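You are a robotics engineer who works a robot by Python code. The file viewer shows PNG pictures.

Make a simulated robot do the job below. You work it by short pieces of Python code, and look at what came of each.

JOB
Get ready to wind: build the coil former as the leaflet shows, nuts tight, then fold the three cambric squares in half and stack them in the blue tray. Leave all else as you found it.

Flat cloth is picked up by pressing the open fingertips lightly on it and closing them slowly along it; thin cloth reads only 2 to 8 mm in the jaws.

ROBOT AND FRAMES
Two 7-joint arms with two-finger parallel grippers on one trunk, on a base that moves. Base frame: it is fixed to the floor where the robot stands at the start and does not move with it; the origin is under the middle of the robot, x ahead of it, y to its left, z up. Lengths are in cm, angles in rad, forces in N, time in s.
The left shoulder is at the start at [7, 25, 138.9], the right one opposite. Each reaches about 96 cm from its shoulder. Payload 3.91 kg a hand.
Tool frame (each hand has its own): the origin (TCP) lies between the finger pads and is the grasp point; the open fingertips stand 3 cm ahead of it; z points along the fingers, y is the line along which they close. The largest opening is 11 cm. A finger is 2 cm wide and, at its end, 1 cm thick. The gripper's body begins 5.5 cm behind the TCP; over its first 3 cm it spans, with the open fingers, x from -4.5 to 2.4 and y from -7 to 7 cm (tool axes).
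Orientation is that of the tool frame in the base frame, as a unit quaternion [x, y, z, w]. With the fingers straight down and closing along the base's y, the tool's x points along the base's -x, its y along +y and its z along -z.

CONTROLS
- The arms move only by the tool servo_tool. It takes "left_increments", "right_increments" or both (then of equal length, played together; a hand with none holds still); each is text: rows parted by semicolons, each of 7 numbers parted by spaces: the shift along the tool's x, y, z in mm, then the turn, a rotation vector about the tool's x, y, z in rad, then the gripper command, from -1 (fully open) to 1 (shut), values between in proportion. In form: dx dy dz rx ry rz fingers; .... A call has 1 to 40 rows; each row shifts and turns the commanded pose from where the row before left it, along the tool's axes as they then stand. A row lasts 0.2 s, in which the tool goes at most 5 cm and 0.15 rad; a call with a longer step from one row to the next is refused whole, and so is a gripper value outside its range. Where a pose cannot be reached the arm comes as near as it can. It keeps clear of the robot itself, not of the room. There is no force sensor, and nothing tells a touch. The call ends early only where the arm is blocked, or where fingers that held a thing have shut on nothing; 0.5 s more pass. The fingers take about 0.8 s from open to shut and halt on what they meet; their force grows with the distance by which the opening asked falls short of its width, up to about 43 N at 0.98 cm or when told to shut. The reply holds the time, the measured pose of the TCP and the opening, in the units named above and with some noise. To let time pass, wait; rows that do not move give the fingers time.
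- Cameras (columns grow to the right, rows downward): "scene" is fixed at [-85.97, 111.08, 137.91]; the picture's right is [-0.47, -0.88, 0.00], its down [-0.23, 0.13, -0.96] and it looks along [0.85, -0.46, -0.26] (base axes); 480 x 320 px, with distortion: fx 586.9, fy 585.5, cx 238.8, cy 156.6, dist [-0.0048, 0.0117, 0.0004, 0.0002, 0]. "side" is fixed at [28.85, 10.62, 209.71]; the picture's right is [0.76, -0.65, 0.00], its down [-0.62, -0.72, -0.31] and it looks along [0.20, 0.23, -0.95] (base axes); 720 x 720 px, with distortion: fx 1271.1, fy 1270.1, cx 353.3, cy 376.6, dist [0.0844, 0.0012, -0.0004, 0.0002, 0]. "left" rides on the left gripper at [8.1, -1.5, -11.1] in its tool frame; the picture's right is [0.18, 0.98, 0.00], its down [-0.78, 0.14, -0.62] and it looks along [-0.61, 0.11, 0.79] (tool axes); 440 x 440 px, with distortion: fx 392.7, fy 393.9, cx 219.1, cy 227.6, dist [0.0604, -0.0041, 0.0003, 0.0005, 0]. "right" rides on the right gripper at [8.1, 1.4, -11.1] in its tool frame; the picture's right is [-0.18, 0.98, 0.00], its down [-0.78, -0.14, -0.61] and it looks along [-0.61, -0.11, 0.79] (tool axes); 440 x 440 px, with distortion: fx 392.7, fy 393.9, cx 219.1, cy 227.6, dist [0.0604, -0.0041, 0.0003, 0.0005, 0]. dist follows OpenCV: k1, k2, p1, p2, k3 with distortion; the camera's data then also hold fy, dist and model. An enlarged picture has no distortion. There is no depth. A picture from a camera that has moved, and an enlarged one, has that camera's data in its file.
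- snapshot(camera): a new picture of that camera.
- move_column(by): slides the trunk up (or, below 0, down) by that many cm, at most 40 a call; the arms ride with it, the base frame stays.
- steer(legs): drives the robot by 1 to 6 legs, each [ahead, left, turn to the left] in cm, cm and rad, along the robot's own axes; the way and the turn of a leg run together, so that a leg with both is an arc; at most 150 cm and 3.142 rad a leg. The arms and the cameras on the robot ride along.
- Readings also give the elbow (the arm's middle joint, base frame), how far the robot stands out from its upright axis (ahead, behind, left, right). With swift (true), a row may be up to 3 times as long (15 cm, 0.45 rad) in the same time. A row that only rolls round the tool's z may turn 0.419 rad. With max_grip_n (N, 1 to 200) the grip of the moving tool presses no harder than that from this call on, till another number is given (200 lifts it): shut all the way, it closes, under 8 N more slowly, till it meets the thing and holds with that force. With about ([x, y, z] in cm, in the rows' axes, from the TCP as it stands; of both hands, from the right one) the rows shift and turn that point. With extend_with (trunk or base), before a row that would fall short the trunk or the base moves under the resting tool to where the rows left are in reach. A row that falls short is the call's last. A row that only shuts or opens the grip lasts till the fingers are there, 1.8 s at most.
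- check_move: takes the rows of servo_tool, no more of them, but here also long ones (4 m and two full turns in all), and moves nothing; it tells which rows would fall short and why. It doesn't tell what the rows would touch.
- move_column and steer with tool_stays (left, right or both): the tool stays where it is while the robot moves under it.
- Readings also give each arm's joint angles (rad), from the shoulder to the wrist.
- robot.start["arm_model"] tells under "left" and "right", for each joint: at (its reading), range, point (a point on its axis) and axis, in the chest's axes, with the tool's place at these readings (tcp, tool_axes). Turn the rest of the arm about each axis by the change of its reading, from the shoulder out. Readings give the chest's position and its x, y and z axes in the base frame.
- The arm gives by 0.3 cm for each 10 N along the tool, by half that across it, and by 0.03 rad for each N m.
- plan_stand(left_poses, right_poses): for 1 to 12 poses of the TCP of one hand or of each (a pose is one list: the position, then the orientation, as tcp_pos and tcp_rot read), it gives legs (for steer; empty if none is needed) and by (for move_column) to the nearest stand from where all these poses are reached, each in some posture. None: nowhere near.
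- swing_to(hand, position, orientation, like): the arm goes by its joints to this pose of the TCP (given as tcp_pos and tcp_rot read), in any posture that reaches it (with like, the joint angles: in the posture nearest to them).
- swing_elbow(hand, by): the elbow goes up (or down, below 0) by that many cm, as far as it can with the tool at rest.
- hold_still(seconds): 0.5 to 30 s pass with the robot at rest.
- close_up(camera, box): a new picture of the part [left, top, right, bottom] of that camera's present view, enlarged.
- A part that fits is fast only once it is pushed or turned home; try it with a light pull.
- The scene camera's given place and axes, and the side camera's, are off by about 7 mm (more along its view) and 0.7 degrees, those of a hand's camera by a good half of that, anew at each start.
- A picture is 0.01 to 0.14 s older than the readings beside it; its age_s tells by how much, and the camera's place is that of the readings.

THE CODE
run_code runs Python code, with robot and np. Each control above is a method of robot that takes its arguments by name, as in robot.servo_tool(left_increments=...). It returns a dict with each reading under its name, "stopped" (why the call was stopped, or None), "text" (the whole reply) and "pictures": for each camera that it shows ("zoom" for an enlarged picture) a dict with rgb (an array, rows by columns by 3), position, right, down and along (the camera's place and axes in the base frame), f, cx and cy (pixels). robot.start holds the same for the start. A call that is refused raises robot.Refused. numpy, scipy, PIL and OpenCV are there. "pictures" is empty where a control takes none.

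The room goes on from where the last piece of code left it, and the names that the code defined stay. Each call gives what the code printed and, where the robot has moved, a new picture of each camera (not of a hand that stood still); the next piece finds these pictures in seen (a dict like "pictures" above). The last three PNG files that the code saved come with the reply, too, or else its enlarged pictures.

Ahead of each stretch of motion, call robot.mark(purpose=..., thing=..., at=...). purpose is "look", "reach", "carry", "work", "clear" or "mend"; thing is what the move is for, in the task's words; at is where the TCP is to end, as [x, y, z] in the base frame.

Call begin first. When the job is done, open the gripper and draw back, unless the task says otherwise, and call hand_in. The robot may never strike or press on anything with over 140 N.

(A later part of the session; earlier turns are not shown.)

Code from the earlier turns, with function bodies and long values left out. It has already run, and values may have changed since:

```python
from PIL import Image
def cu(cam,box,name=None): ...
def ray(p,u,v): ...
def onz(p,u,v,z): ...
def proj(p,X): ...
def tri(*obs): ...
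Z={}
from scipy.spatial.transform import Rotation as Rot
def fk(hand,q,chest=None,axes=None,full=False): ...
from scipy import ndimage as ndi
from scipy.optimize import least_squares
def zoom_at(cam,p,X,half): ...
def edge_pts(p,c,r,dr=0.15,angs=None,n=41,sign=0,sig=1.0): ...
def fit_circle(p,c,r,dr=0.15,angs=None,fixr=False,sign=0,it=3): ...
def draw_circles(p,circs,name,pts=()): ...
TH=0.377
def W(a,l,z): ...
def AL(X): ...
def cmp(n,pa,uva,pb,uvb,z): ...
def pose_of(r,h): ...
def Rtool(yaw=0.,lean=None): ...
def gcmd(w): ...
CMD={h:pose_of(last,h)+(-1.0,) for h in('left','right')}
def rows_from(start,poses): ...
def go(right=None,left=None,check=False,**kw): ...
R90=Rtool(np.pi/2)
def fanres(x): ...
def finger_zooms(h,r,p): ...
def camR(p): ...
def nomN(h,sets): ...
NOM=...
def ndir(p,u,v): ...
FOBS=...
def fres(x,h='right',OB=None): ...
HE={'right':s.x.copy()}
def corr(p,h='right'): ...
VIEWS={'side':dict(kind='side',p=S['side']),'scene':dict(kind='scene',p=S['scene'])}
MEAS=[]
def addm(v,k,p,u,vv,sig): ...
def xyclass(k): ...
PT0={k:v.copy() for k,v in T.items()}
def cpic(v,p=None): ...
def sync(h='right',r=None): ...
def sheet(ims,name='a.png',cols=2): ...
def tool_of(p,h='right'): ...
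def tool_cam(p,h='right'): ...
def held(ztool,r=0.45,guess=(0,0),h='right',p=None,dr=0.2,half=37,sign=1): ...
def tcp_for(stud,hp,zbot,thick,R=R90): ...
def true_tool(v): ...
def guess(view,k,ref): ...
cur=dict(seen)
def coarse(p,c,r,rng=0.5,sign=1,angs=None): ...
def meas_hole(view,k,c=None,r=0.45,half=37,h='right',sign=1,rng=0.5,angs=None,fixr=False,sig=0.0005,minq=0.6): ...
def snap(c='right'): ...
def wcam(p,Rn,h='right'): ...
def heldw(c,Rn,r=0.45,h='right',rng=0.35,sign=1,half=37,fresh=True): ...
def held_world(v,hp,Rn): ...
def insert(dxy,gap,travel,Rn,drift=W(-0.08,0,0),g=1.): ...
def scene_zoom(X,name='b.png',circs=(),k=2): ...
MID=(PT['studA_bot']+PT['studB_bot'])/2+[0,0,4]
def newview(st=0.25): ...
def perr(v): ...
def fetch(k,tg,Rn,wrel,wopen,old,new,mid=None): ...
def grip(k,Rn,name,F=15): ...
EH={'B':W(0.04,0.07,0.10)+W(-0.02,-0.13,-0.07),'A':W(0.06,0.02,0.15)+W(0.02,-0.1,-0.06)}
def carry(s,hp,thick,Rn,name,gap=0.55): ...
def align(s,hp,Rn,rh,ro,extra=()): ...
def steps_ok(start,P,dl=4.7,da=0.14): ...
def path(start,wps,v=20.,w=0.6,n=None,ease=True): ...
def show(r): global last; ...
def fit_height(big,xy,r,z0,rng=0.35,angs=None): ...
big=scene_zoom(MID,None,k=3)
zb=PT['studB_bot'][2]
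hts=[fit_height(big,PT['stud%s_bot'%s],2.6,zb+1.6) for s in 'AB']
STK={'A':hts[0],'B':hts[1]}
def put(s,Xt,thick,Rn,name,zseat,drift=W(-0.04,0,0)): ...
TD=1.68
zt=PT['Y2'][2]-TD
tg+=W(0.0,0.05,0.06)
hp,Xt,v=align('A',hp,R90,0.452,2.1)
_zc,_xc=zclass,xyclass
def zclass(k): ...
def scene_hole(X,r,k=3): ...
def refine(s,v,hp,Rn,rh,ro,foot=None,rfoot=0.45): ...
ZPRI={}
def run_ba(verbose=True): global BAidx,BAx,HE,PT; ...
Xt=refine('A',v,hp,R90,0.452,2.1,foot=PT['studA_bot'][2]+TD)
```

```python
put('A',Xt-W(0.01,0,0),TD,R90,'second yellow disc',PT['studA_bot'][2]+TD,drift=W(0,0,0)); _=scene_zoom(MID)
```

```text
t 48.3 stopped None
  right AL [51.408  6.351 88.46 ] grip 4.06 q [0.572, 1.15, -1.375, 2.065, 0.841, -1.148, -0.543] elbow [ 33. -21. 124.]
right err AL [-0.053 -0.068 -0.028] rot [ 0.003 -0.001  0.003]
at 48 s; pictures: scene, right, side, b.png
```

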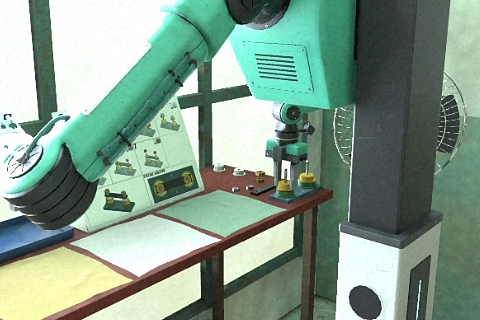

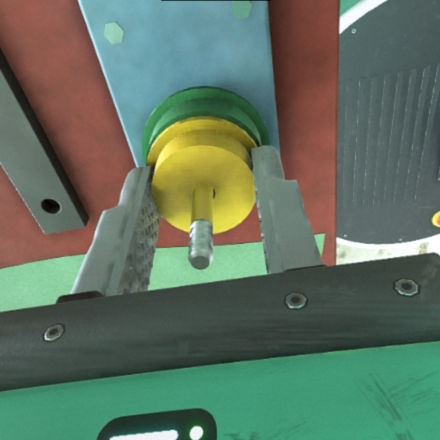

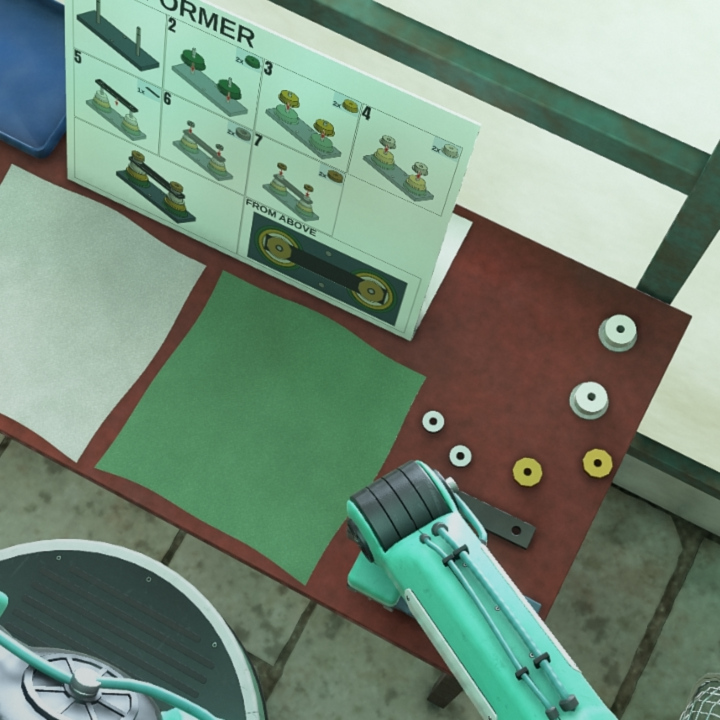

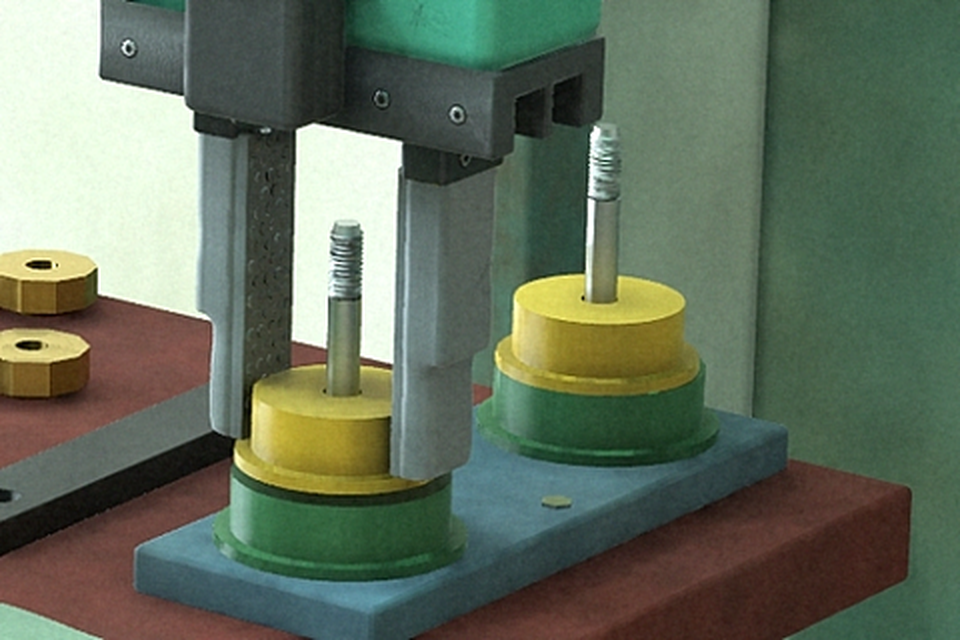

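```python
tg=PT['W1'].copy(); tg[2]=zt+3.62; tg+=W(0.02,0.05,0.08)
fetch('W1',tg,R90,5.3,4.6,'second yellow disc','white disc')
hp=grip('W1',R90,'white disc')
EH['B']=W(0.0,-0.035,0.0)
carry('B',hp,TD,R90,'white disc',gap=0.45)
hp,Xt,v=align('B',hp,R90,0.452,1.6)
Xt=refine('B',v,hp,R90,0.452,1.6,foot=PT['studA_bot'][2]+2*TD)
```

```text
t 49.0 stopped None
  right AL [51.451  6.431 88.42 ] grip 5.35 q [0.572, 1.148, -1.375, 2.065, 0.841, -1.15, -0.543] elbow [ 33. -21. 124.]
right err AL [-0.011  0.012 -0.068] rot [0.003 0.002 0.003]
t 51.9 stopped None
  right AL [76.69  -3.465 85.8  ] grip 4.72 q [0.833, 0.829, -1.258, 1.206, 1.196, -1.162, -1.204] elbow [ 44. -14. 120.]
right err AL [ 0.093  0.006 -0.062] rot [ 0.001 -0.002  0.003]
h15 W1 [76.667 -3.455 83.843] [0.455 0.001 1.   ] 
h15 N2 [70.709 -7.006 83.324] [0.433 0.001 1.   ] 
W1 rel TCP [-0.028 -0.009 -1.891] pose err [-0.072 -0.03  -0.044]
t 54.0 stopped None
  right AL [76.597 -3.536 85.82 ] grip 3.11 q [0.833, 0.829, -1.257, 1.204, 1.199, -1.166, -1.208] elbow [ 44. -14. 120.]
right err AL [ 0.    -0.065 -0.042] rot [ 0.003 -0.001  0.003]
held AL [ 0.02  -0.003 -1.891] [0.453 0.001 1.   ]
t 56.4 stopped None
  right AL [51.432 -4.78  95.02 ] grip 3.11 q [0.602, 1.445, -1.297, 2.089, 1.089, -1.042, -0.82] elbow [ 27. -25. 133.]
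right err AL [-0.049 -0.096 -0.051] rot [0.008 0.003 0.   ]
h16 barB [60.415 -2.927 82.982] [0.489 0.006 0.933] 
h16 S2 [64.7    5.418 82.958] [0.438 0.002 0.978] 
held AL [ 0.017 -0.003 -1.891] [0.453 0.001 1.   ]
hole top [51.524 -4.687 93.189] stud [51.494 -4.723 91.041] diff [-0.03  -0.036 -2.148] pose err [0.064 0.066 0.091] true-cmd [ 0.026 -0.01   0.009]
h16 studB_f173 [51.432 -4.792 86.667] [0.45  0.003 0.833] 
scene fit [0.452 0.013 0.633]
hole top [51.533 -4.695 93.185] stud [51.501 -4.711 91.034] diff [-0.032 -0.016 -2.151] pose err [0.067 0.036 0.122] true-cmd [ 0.029 -0.039  0.039] in hand [ 0.023  0.029 -1.926]
at 56 s; pictures: scene, right, side, c.png, a.png, b.png
```

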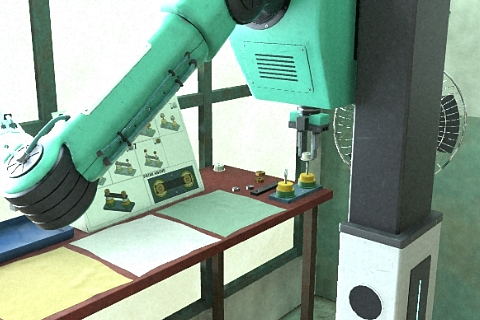

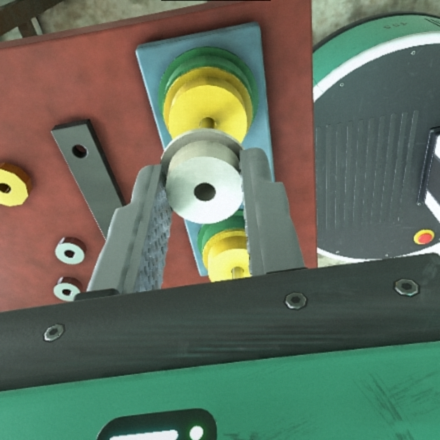

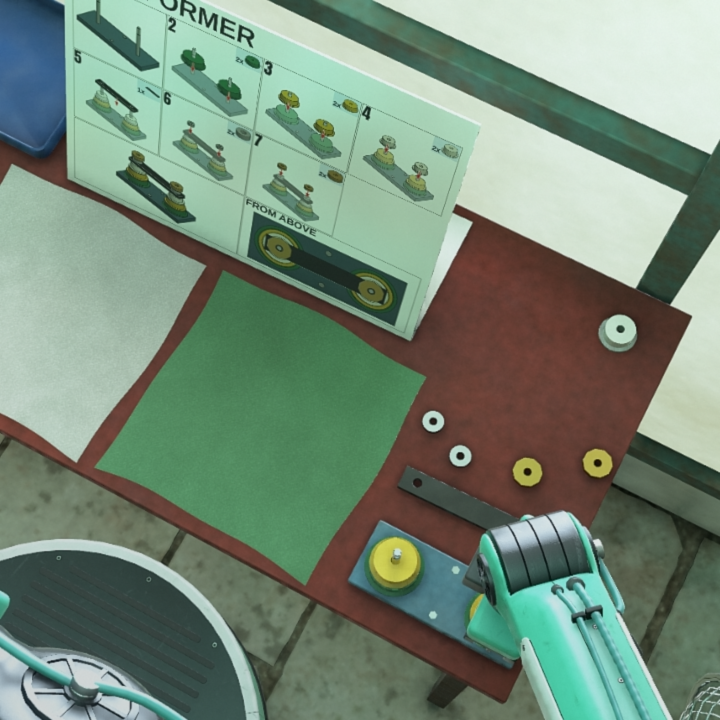

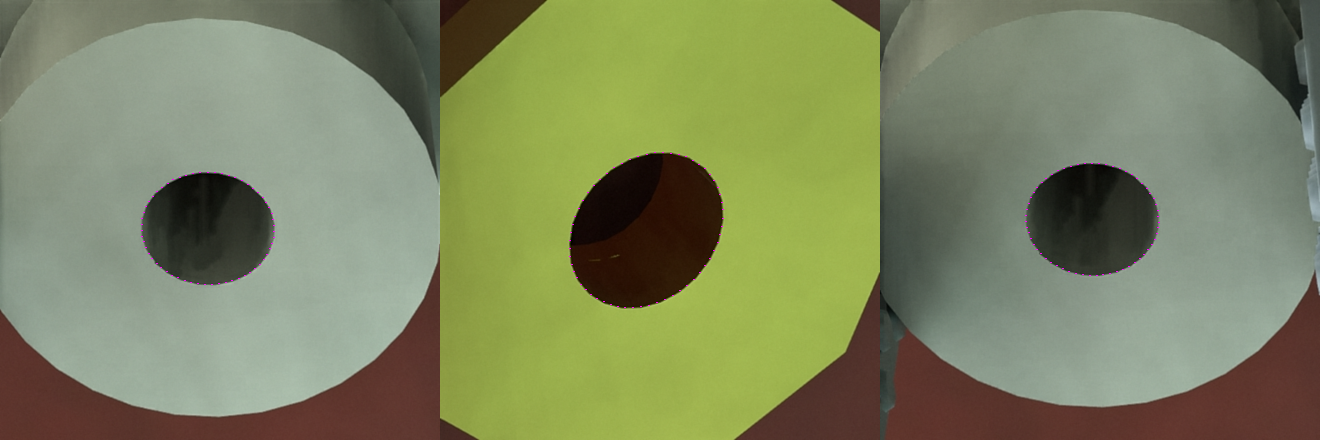

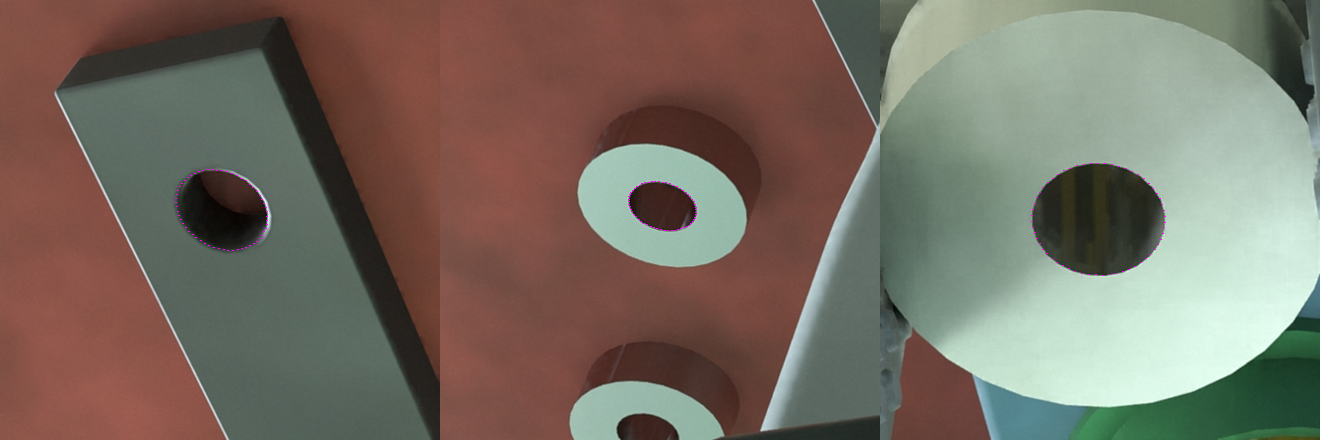

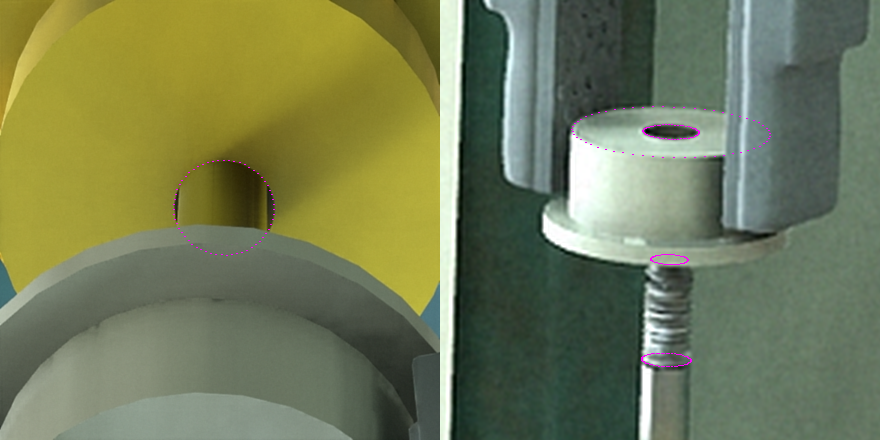

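```python
big=scene_zoom(MID,None,k=3); zb=PT['studB_bot'][2]
hts=[fit_height(big,PT['stud%s_bot'%s],2.1,zb+2*TD) for s in 'AB']; print(zb,np.array(hts)-zb)
assert abs(hts[1]-zb-2*TD)<0.1
put('B',Xt,TD,R90,'white disc',hts[1]-0.02); _=scene_zoom(MID)
```

```text
83.30729243413106 [3.37 3.35]
t 58.1 stopped None
  right AL [51.417 -4.763 90.16 ] grip 3.11 q [0.55, 1.37, -1.326, 1.995, 1.025, -0.979, -0.81] elbow [ 28. -25. 131.]
right err AL [-0.009 -0.062 -0.104] rot [0.006 0.002 0.   ]
at 58 s; pictures: scene, right, side, b.png
```

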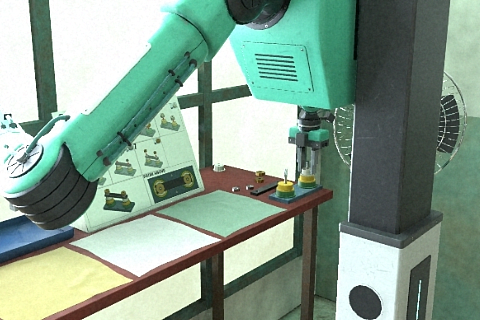

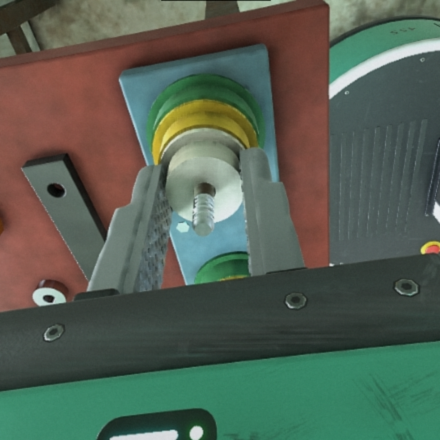

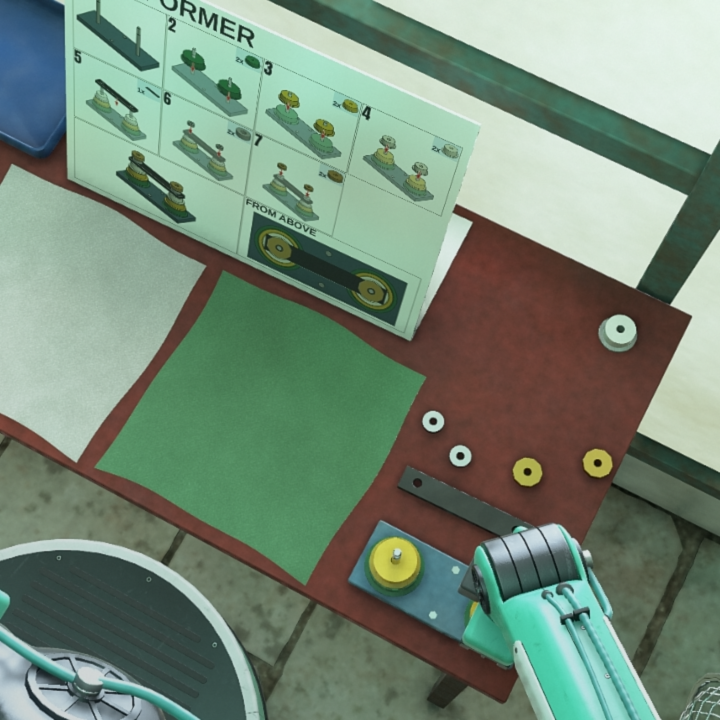

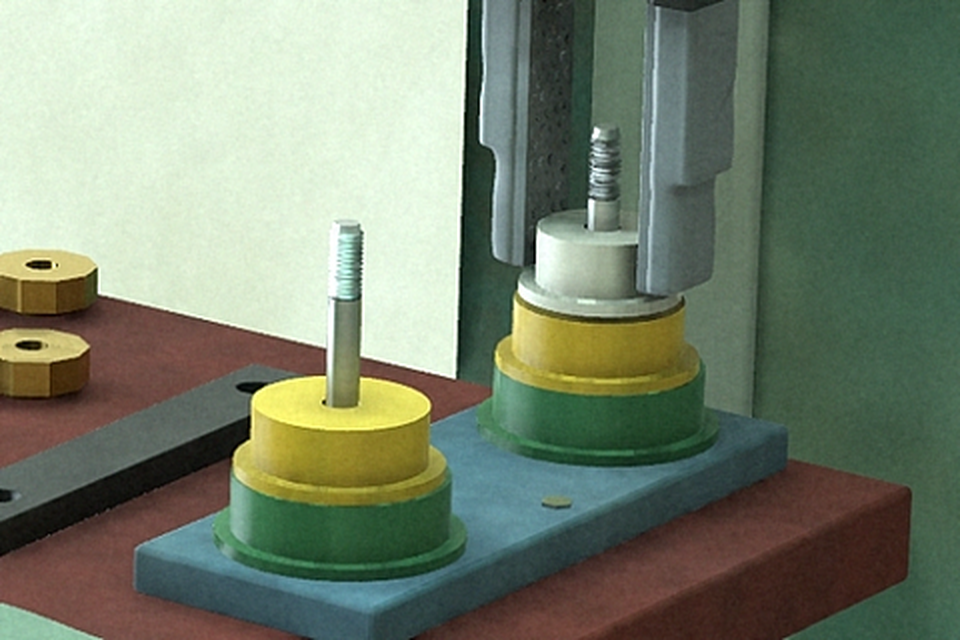

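```python
tg=PT['W2'].copy(); tg[2]=zt+3.62; tg+=W(0.05,0.05,0.2)
fetch('W2',tg,R90,4.4,4.6,'white disc','second white disc')
hp=grip('W2',R90,'second white disc')
hpn=hp.copy()
EH['A']=W(0.03,-0.05,-0.03)
def by_radius(hp,Rn,rfit,rtrue):
    c=wcam(cur['right'],Rn)['position']; return c+(hp-c)*rtrue/rfit
def heldw(c,Rn,r=0.45,h='right',rng=0.35,sign=1,half=37,fresh=True):
    global RFIT
    p=snap(h) if fresh else cur[h]
    zp=wcam(zoom_at(h,wcam(p,Rn,h),c,half),Rn,h)
    if rng>0: c=coarse(zp,c,r,rng,sign)
    f=fit_circle(zp,c,r,0.08,sign=sign); RFIT=f[1]
    print('held AL',AL(f[0]),np.round(f[1:],4)); return f[0],draw_circles(zp,[f[:2]],None)
hp,_=heldw(hp,R90,0.452,rng=0,fresh=False); hp=by_radius(hp,R90,RFIT,0.452); print(AL(hp))
carry('A',hp,TD,R90,'second white disc',gap=0.45)
hp,Xt,v=align('A',hp,R90,0.452,1.6)
Xt=refine('A',v,hp,R90,0.452,1.6,foot=PT['studA_bot'][2]+2*TD)
```

```text
t 58.7 stopped None
  right AL [51.364 -4.763 90.18 ] grip 4.41 q [0.55, 1.37, -1.326, 1.995, 1.025, -0.979, -0.81] elbow [ 28. -24. 131.]
right err AL [-0.063 -0.063 -0.084] rot [0.006 0.002 0.   ]
t 61.8 stopped None
  right AL [84.881 -2.987 85.84 ] grip 4.72 q [0.941, 0.606, -1.23, 0.806, 1.227, -1.19, -1.403] elbow [ 51.  -7. 119.]
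right err AL [ 0.066  0.035 -0.142] rot [ 0.003 -0.001  0.003]
h17 W2 [84.885 -2.925 83.85 ] [0.46  0.001 1.   ] 
W2 rel TCP [-0.012  0.012 -1.922] pose err [-0.095 -0.09  -0.068]
t 63.5 stopped None
  right AL [84.833 -3.001 85.91 ] grip 3.11 q [0.941, 0.607, -1.229, 0.81, 1.227, -1.192, -1.403] elbow [ 51.  -7. 119.]
right err AL [ 0.018  0.022 -0.072] rot [0.006 0.002 0.003]
held AL [ 0.035  0.024 -1.922] [0.455 0.001 1.   ]
held AL [ 0.035  0.023 -1.922] [0.454 0.001 1.   ]
[ 0.025 -0.016 -1.859]
t 66.6 stopped None
  right AL [51.451  6.269 94.98 ] grip 3.11 q [0.642, 1.232, -1.33, 2.204, 0.932, -1.244, -0.536] elbow [ 32. -23. 127.]
right err AL [-0.007 -0.079 -0.073] rot [ 0.001 -0.002  0.003]
h18 barA [60.061  8.109 82.968] [0.487 0.005 0.844] 
held AL [ 0.022 -0.016 -1.859] [0.452 0.001 1.   ]
hole top [51.564  6.303 93.185] stud [51.506  6.281 91.027] diff [-0.058 -0.022 -2.158] pose err [0.113 0.049 0.072] true-cmd [ 0.079 -0.031 -0.009]
h18 studA_f173 [51.397  6.213 86.659] [0.45  0.008 0.778] 
scene fit [0.452 0.014 0.633]
hole top [51.547  6.279 93.222] stud [51.508  6.283 91.025] diff [-0.039  0.004 -2.197] pose err [0.097 0.03  0.1  ] true-cmd [ 0.063 -0.05   0.02 ] in hand [ 0.025 -0.02  -1.851]
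at 67 s; pictures: scene, right, side, c.png, a.png, b.png
```

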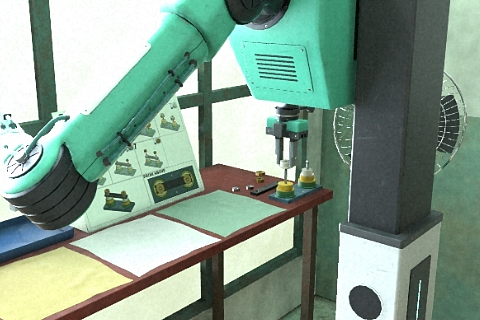

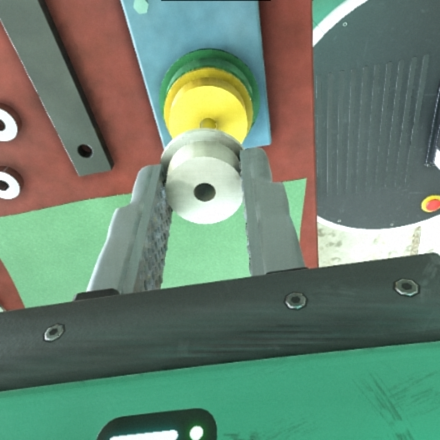

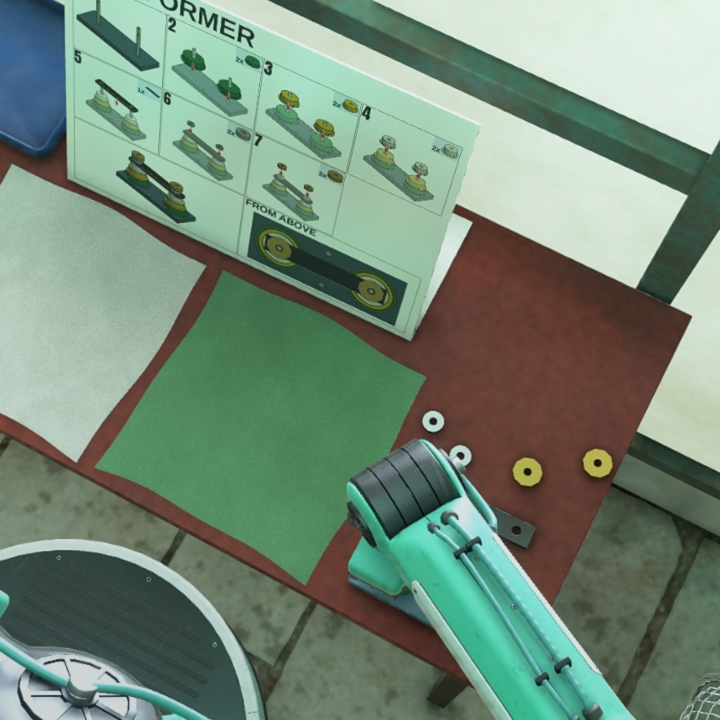

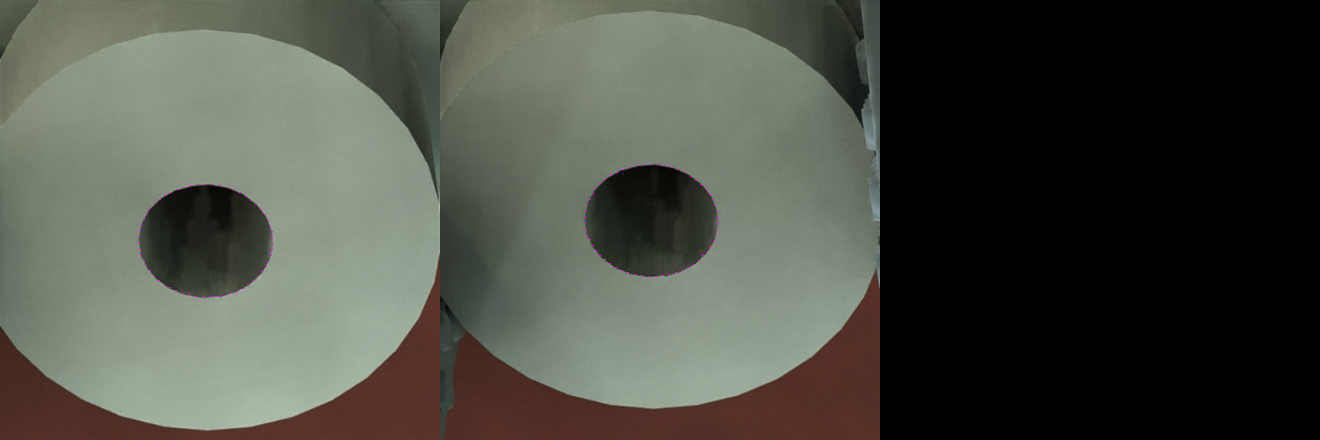

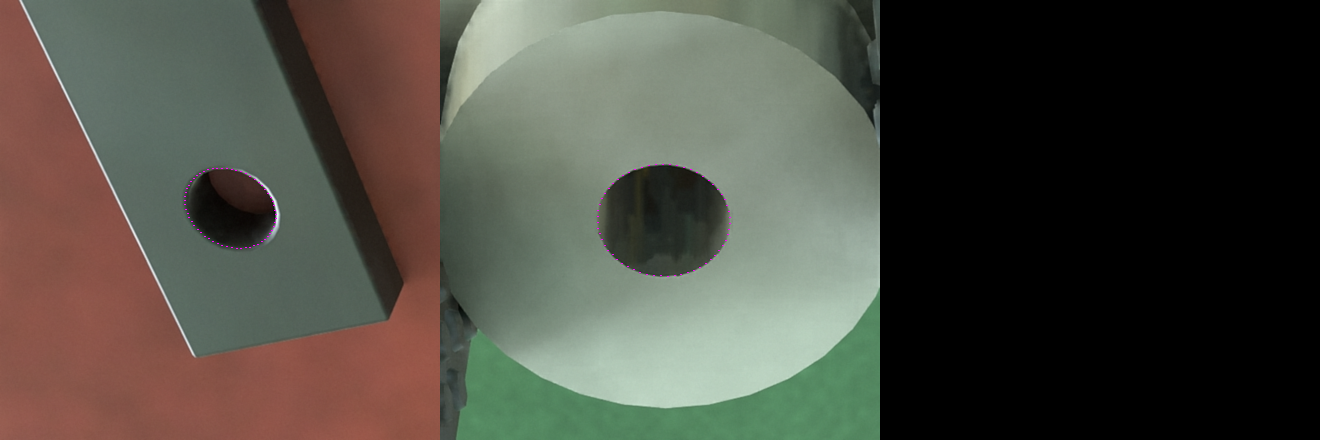

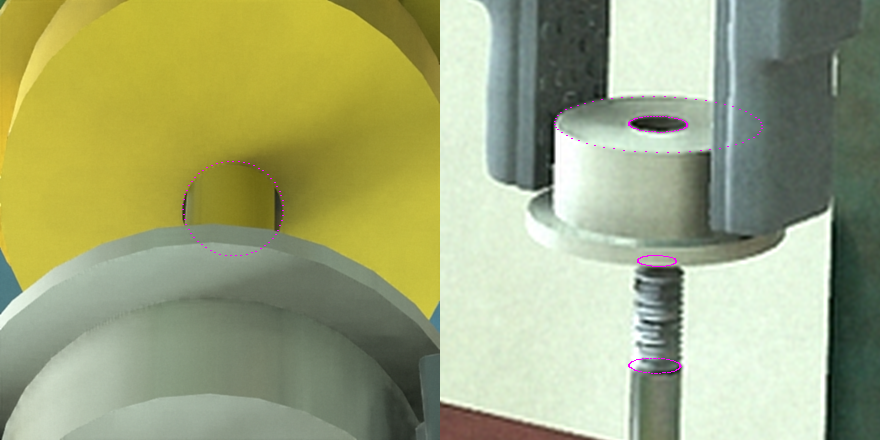

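```python
put('A',Xt+W(0.015,0.01,0),TD,R90,'second white disc',PT['studA_bot'][2]+2*TD-0.03,drift=W(0,0,0)); _=scene_zoom(MID)
sb=cpic('side',Z['sdB']); C=[onz(sb,*uv,PT['barA'][2]) for uv in[(189,100),(543,270),(517,327),(161,156)]]
print([AL(c) for c in C],np.linalg.norm(C[0]-C[1]),np.linalg.norm(C[1]-C[2]),AL(PT['barA']),AL(PT['barB']))
```

```text
t 68.5 stopped None
  right AL [51.38   6.362 92.52 ] grip 3.18 q [0.609, 1.196, -1.344, 2.145, 0.883, -1.21, -0.539] elbow [ 32. -22. 126.]
right err AL [-0.024  0.019  2.32 ] rot [-0.007 -0.012  0.003]
[array([61.353,  9.853, 82.96 ]), array([61.768, -4.399, 82.96 ]), array([59.441, -4.471, 82.96 ]), array([58.991,  9.788, 82.96 ])] 14.257556808098085 2.327592098095177 [60.221  8.199 82.96 ] [60.539 -2.784 82.96 ]
at 68 s; pictures: scene, right, left, side, b.png
```

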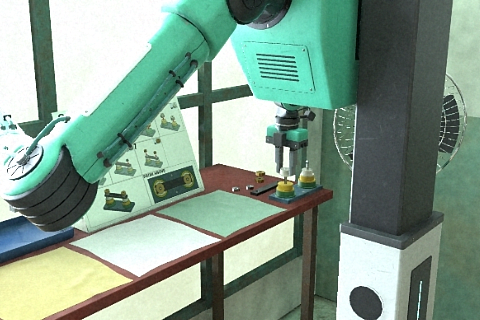

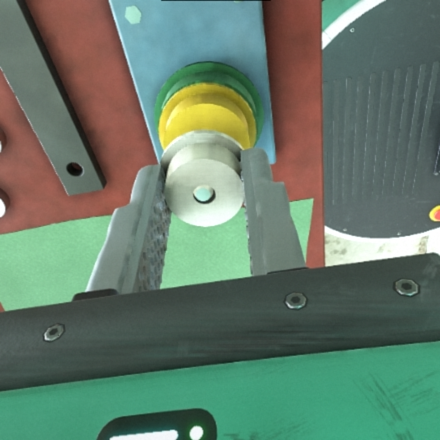

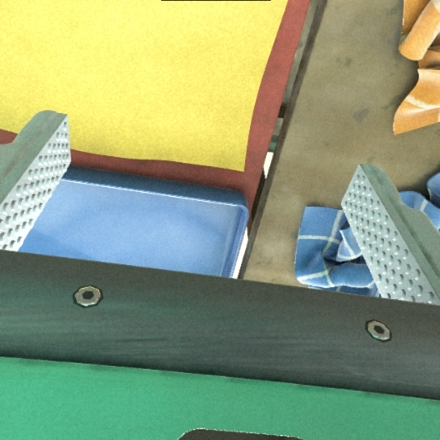

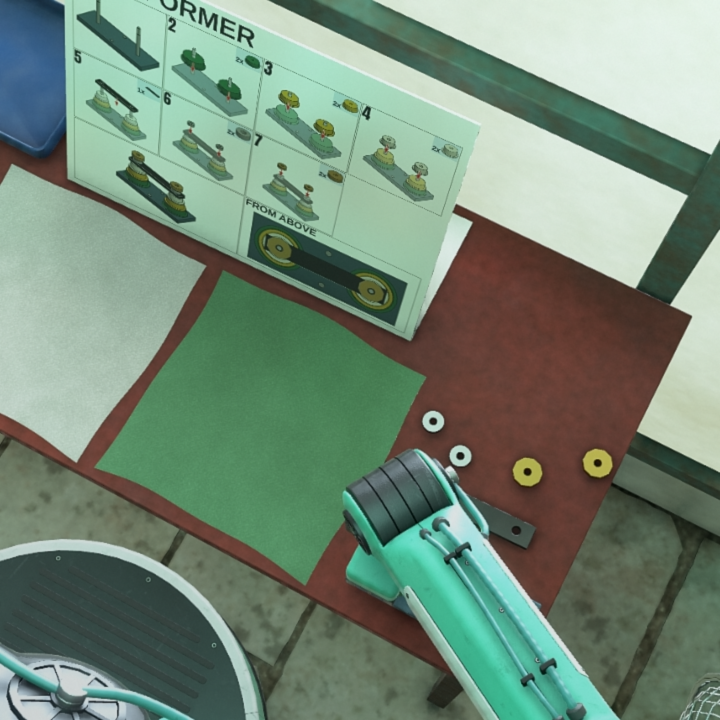

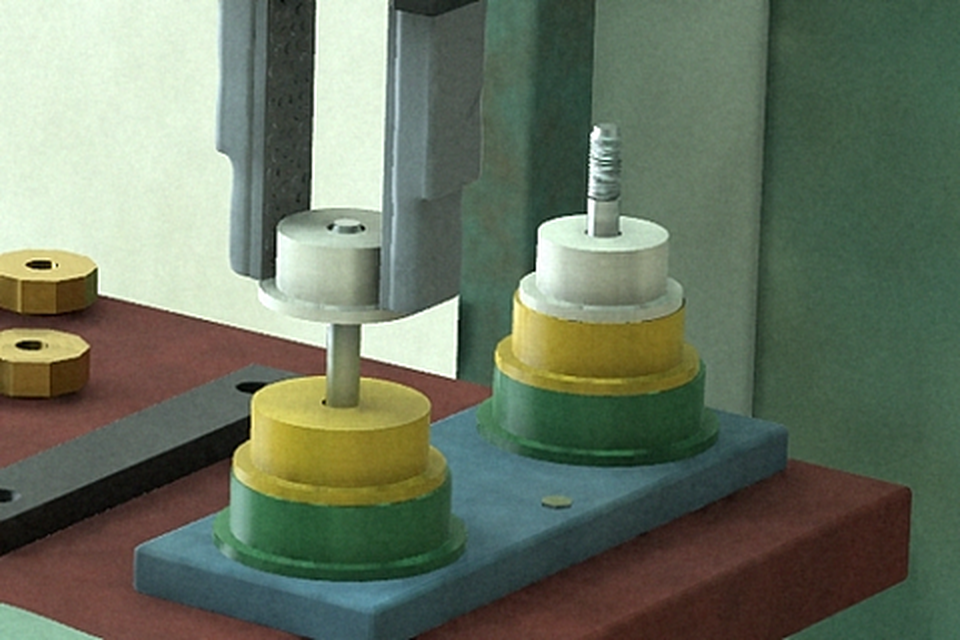

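```python
print(last['text'])
p=snap(); pw=wcam(p,R90)
z1=zoom_at('right',pw,hp,37); Image.fromarray(z1['rgb']).resize((880,880)).save('a.png')
hp3,im=heldw(hp,R90,0.452,fresh=False,rng=0.3); print(AL(hp),AL(hp3))
big=scene_zoom(PT['studA_top'],None,k=4); Image.fromarray(big['rgb']).crop((560,380,1360,1080)).save('b.png')
```

```text
time_s: 68.5
left_tcp_pos: [26.16, 104.29, 100.18]
left_tcp_rot: [-0.183, 0.983, 0.001, 0.003]
left_grip_width: 10.99
left_joint angles: [0.065, 0.881, -0.065, 1.845, 0.902, -1.756, 0.255]
left_elbow: [-9.8, 98.4, 113.49]
right_tcp_pos: [45.43, 24.83, 92.52]
right_tcp_rot: [0.828, -0.561, 0.006, -0.003]
right_grip_width: 3.18
right_joint angles: [0.609, 1.196, -1.344, 2.145, 0.883, -1.21, -0.539]
right_elbow: [38.29, -8.79, 125.6]
right joints allow a turn about the tool's z of: [4.887, -2.618]
trunk travel left (down, up): [-82.4, 11.6]
robot x, y, heading: [0.5, 42.37, 0.371]
stands out: [51.0, 29.0, 64.0, 69.0]
chest position: [0.09, 42.73, 138.84]
chest axes: [[0.9323, 0.3618, 0.0017], [-0.3618, 0.9323, -0.0025], [-0.0025, 0.0017, 1.0]]
held AL [ 0.055  0.092 -1.859] [0.465 0.004 0.756]
[ 0.022 -0.016 -1.859] [ 0.055  0.092 -1.859]
at 68 s; pictures: a.png, b.png
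```

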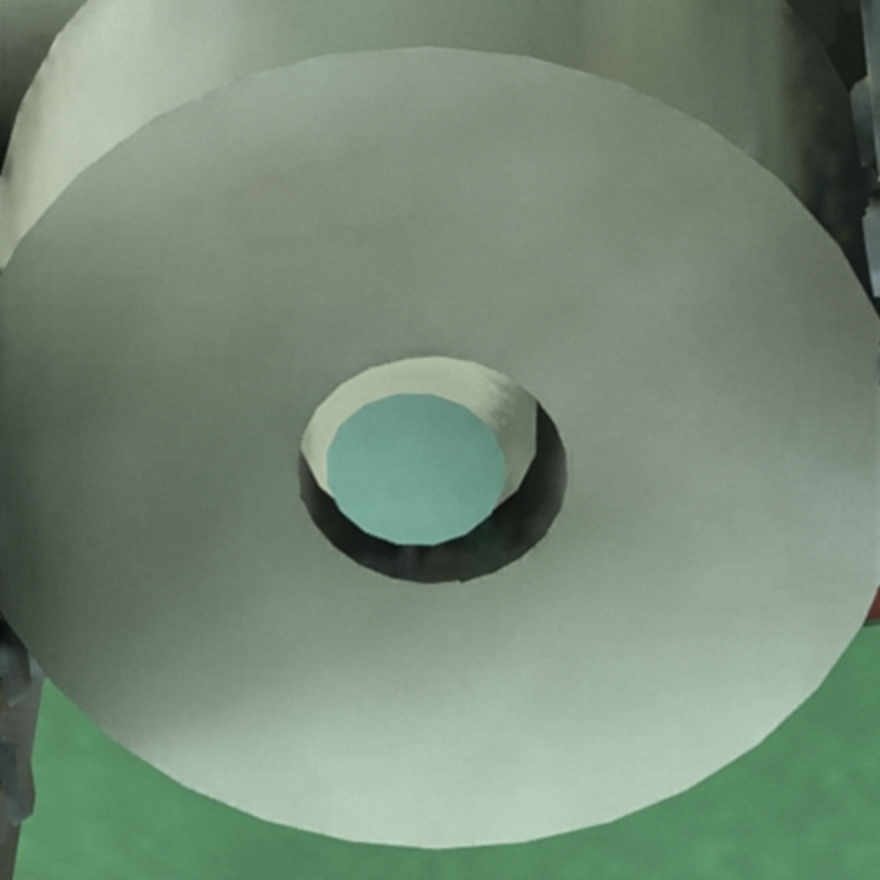

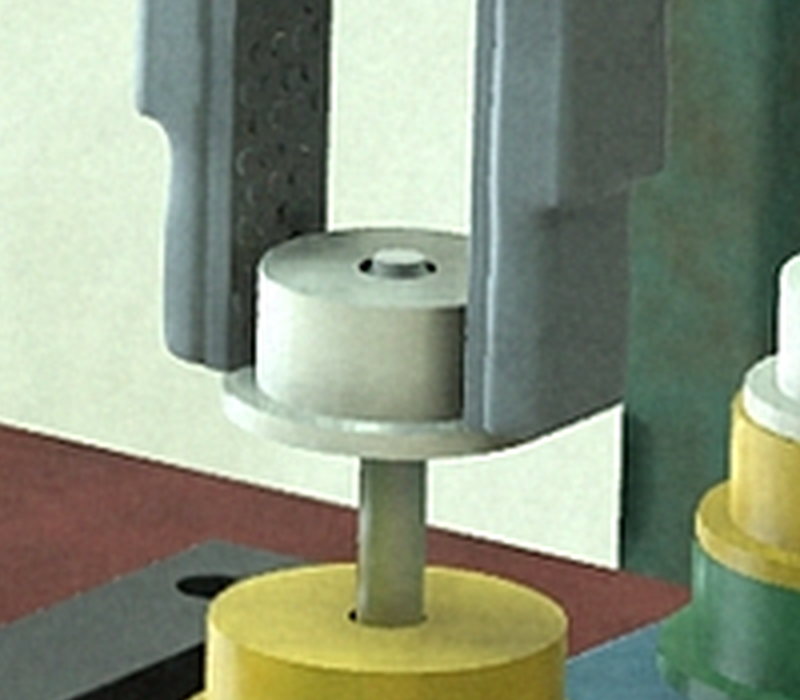

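```python
p0=CMD['right'][0]; tg=p0+[0,0,2.62]
robot.mark(purpose='mend',thing='second white disc',at=list(tg))
r=go(right=path(CMD['right'],[(tg,R90,1.)],n=3))
p=snap(); pw=wcam(p,R90)
z1=zoom_at('right',pw,hp,37); Image.fromarray(z1['rgb']).resize((880,880)).save('a.png')
hp3,im=heldw(hp,R90,0.452,fresh=False,rng=0.3); print(AL(hp),AL(hp3))
big=scene_zoom(PT['studA_top'],None,k=4); Image.fromarray(big['rgb']).crop((560,380,1360,1080)).save('b.png')
```

```text
t 69.5 stopped None
  right AL [51.475  6.303 92.79 ] grip 3.15 q [0.611, 1.206, -1.337, 2.161, 0.899, -1.215, -0.539] elbow [ 32. -22. 126.]
right err AL [ 0.071 -0.04  -0.03 ] rot [ 0.003 -0.001  0.003]
held AL [ 0.053  0.088 -1.859] [0.46  0.001 0.956]
[ 0.022 -0.016 -1.859] [ 0.053  0.088 -1.859]
at 69 s; pictures: scene, side, a.png, b.png
```

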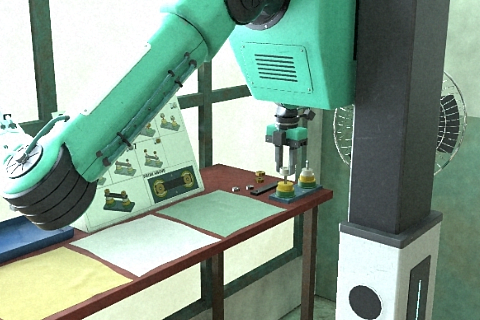

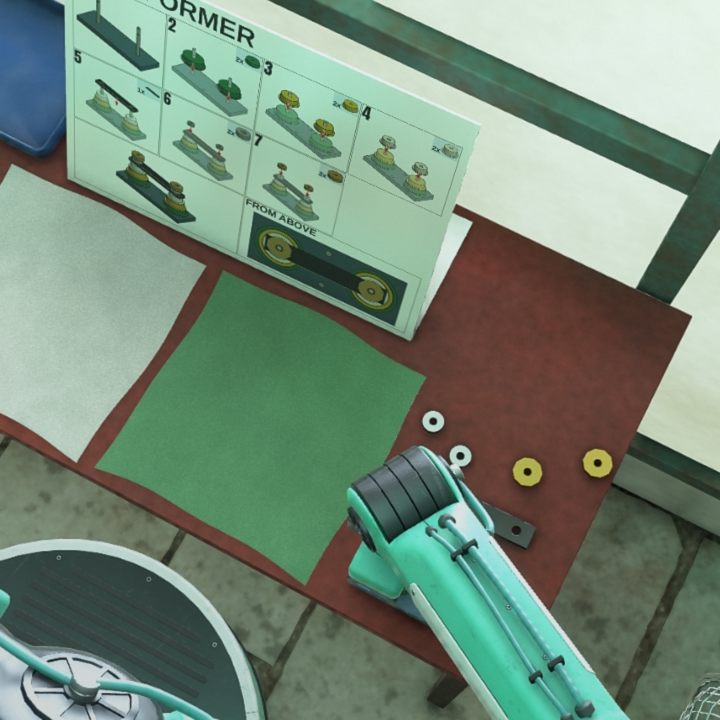

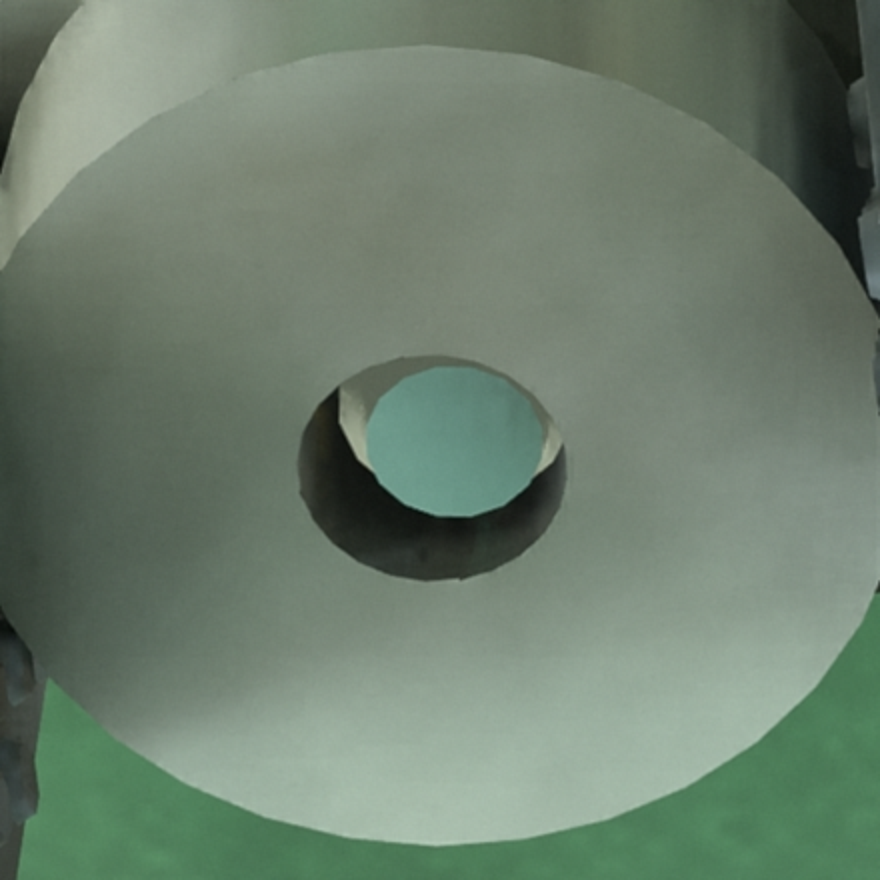

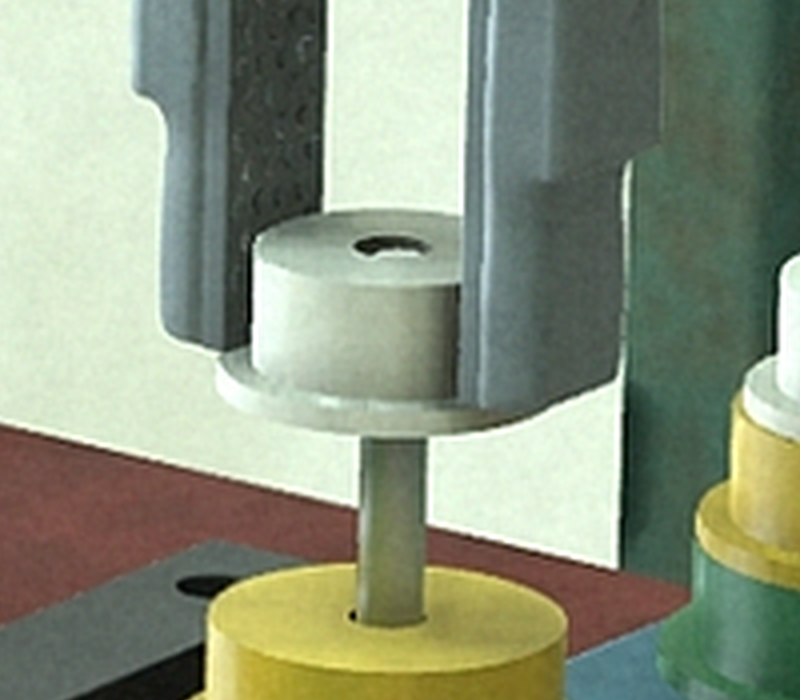

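```python
p0=CMD['right'][0]; a=p0+W(-0.03,0,-0.1); b=p0+W(-0.03,0,-0.75)
robot.mark(purpose='mend',thing='second white disc',at=list(b))
r=go(right=[(a,R90,1.),((a+b)/2,R90,1.),(b,R90,1.)])
ez=(pose_of(r,'right')[0]-b)[2]
if ez<0.1:
    zdisc=PT['studA_top'][2]+0.145-TD-0.75; zseat=PT['studA_bot'][2]+2*TD
    c=b-[0,0,zdisc-zseat-0.03]
    robot.mark(purpose='carry',thing='second white disc',at=list(c))
    r=go(right=path(CMD['right'],[(c,R90,1.)],n=3))
_=scene_zoom(MID)
```

```text
t 70.5 stopped None
  right AL [51.366  6.271 92.02 ] grip 3.11 q [0.6, 1.197, -1.344, 2.147, 0.883, -1.203, -0.538] elbow [ 32. -22. 126.]
right err AL [-0.009 -0.072 -0.05 ] rot [-0.001 -0.003  0.003]
t 71.4 stopped None
  right AL [51.377  6.299 89.98 ] grip 3.11 q [0.578, 1.171, -1.354, 2.103, 0.853, -1.175, -0.539] elbow [ 32. -22. 124.]
right err AL [ 0.002 -0.044 -0.039] rot [-0.001 -0.003  0.003]
at 71 s; pictures: scene, right, side, b.png
```

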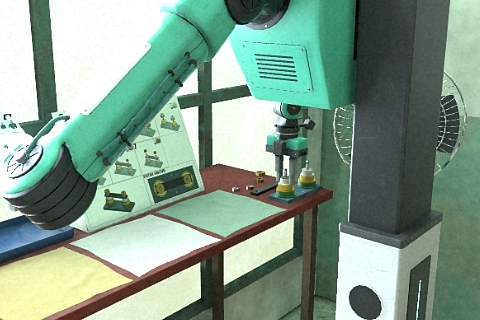

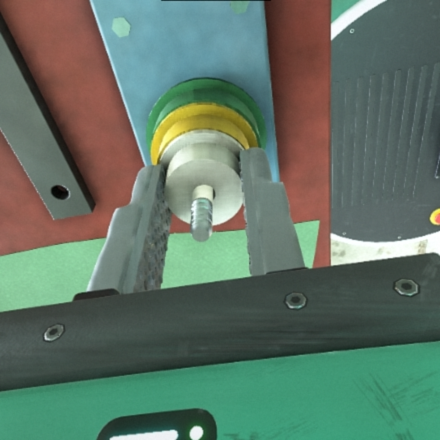

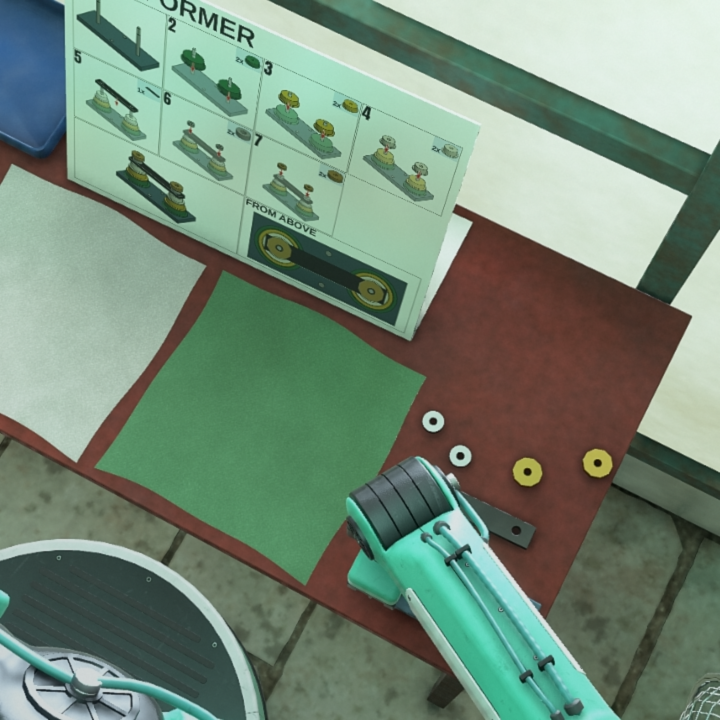

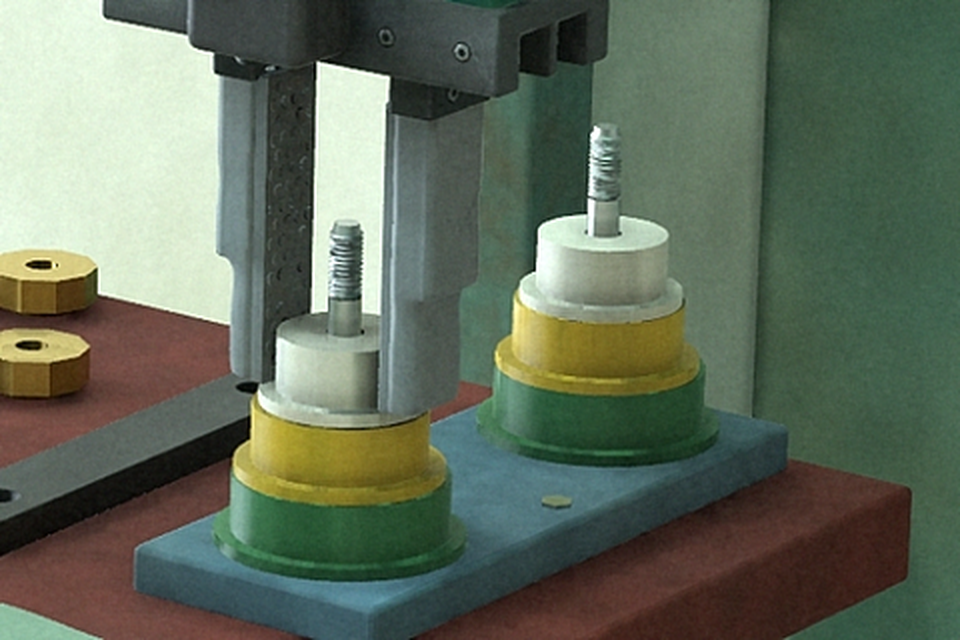

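```python
bc=(PT['barA']+PT['barB'])/2; dv=AL(PT['barA']-PT['barB']); ba=np.arctan2(-dv[0],dv[1]); print(ba)
RB=Rtool(np.pi/2+ba-0.003); tg=bc.copy(); tg[2]=zt+3.2; tg+=W(-0.05,0.02,0.0)
p0=CMD['right'][0]; g0=gcmd(4.3); g=gcmd(3.7)
up=p0.copy(); up[2]=94.5
P=path((p0,R90,g0),[(up,R90,g0),(up+W(3.5,-1.3,0.9),R90,g),(tg+W(-0.6,0.2,6.5),RB,g),(tg+[0,0,3],RB,g),(tg,RB,g)],v=18)
robot.mark(purpose='clear',thing='second white disc',at=list(p0)); r=go(right=[(p0,R90,g0)])
robot.mark(purpose='reach',thing='black bar',at=list(tg)); r=go(right=P)
v=newview(0.2); ims=[meas_hole(v,'barB',r=0.485,sign=0),meas_hole(v,'barA',r=0.485,sign=0),meas_hole(v,'N1',r=0.427),meas_hole(v,'S2',r=0.44)]
run_ba(False); pt,Rt=true_tool(v); print('bar centre rel TCP',AL((PT['barA']+PT['barB'])/2-pt),AL(perr(v))); sheet(ims)
```

```text
0.028934248751863543
t 71.9 stopped None
  right AL [51.344  6.269 89.99 ] grip 4.34 q [0.578, 1.171, -1.354, 2.103, 0.855, -1.175, -0.541] elbow [ 32. -22. 124.]
right err AL [-0.031 -0.074 -0.029] rot [0.    0.    0.003]
t 74.0 stopped None
  right AL [60.318  2.694 85.28 ] grip 3.74 q [0.644, 1.051, -1.335, 1.765, 0.988, -1.098, -0.803] elbow [ 36. -20. 122.]
right err AL [-0.012 -0.033 -0.082] rot [ 0.007 -0.003 -0.001]
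h19 barB [60.484 -2.819 82.96 ] [0.485 0.005 0.767] 
h19 barA [60.165  8.111 82.96 ] [0.461 0.008 0.622] REJECTED
h19 N1 [66.362 -1.216 83.308] [0.43  0.001 1.   ] 
h19 S2 [64.672  6.002 82.951] [0.427 0.028 0.378] REJECTED
bar centre rel TCP [ 0.018 -0.002 -2.391] [0.036 0.018 0.065]
at 74 s; pictures: scene, right, side, a.png
```

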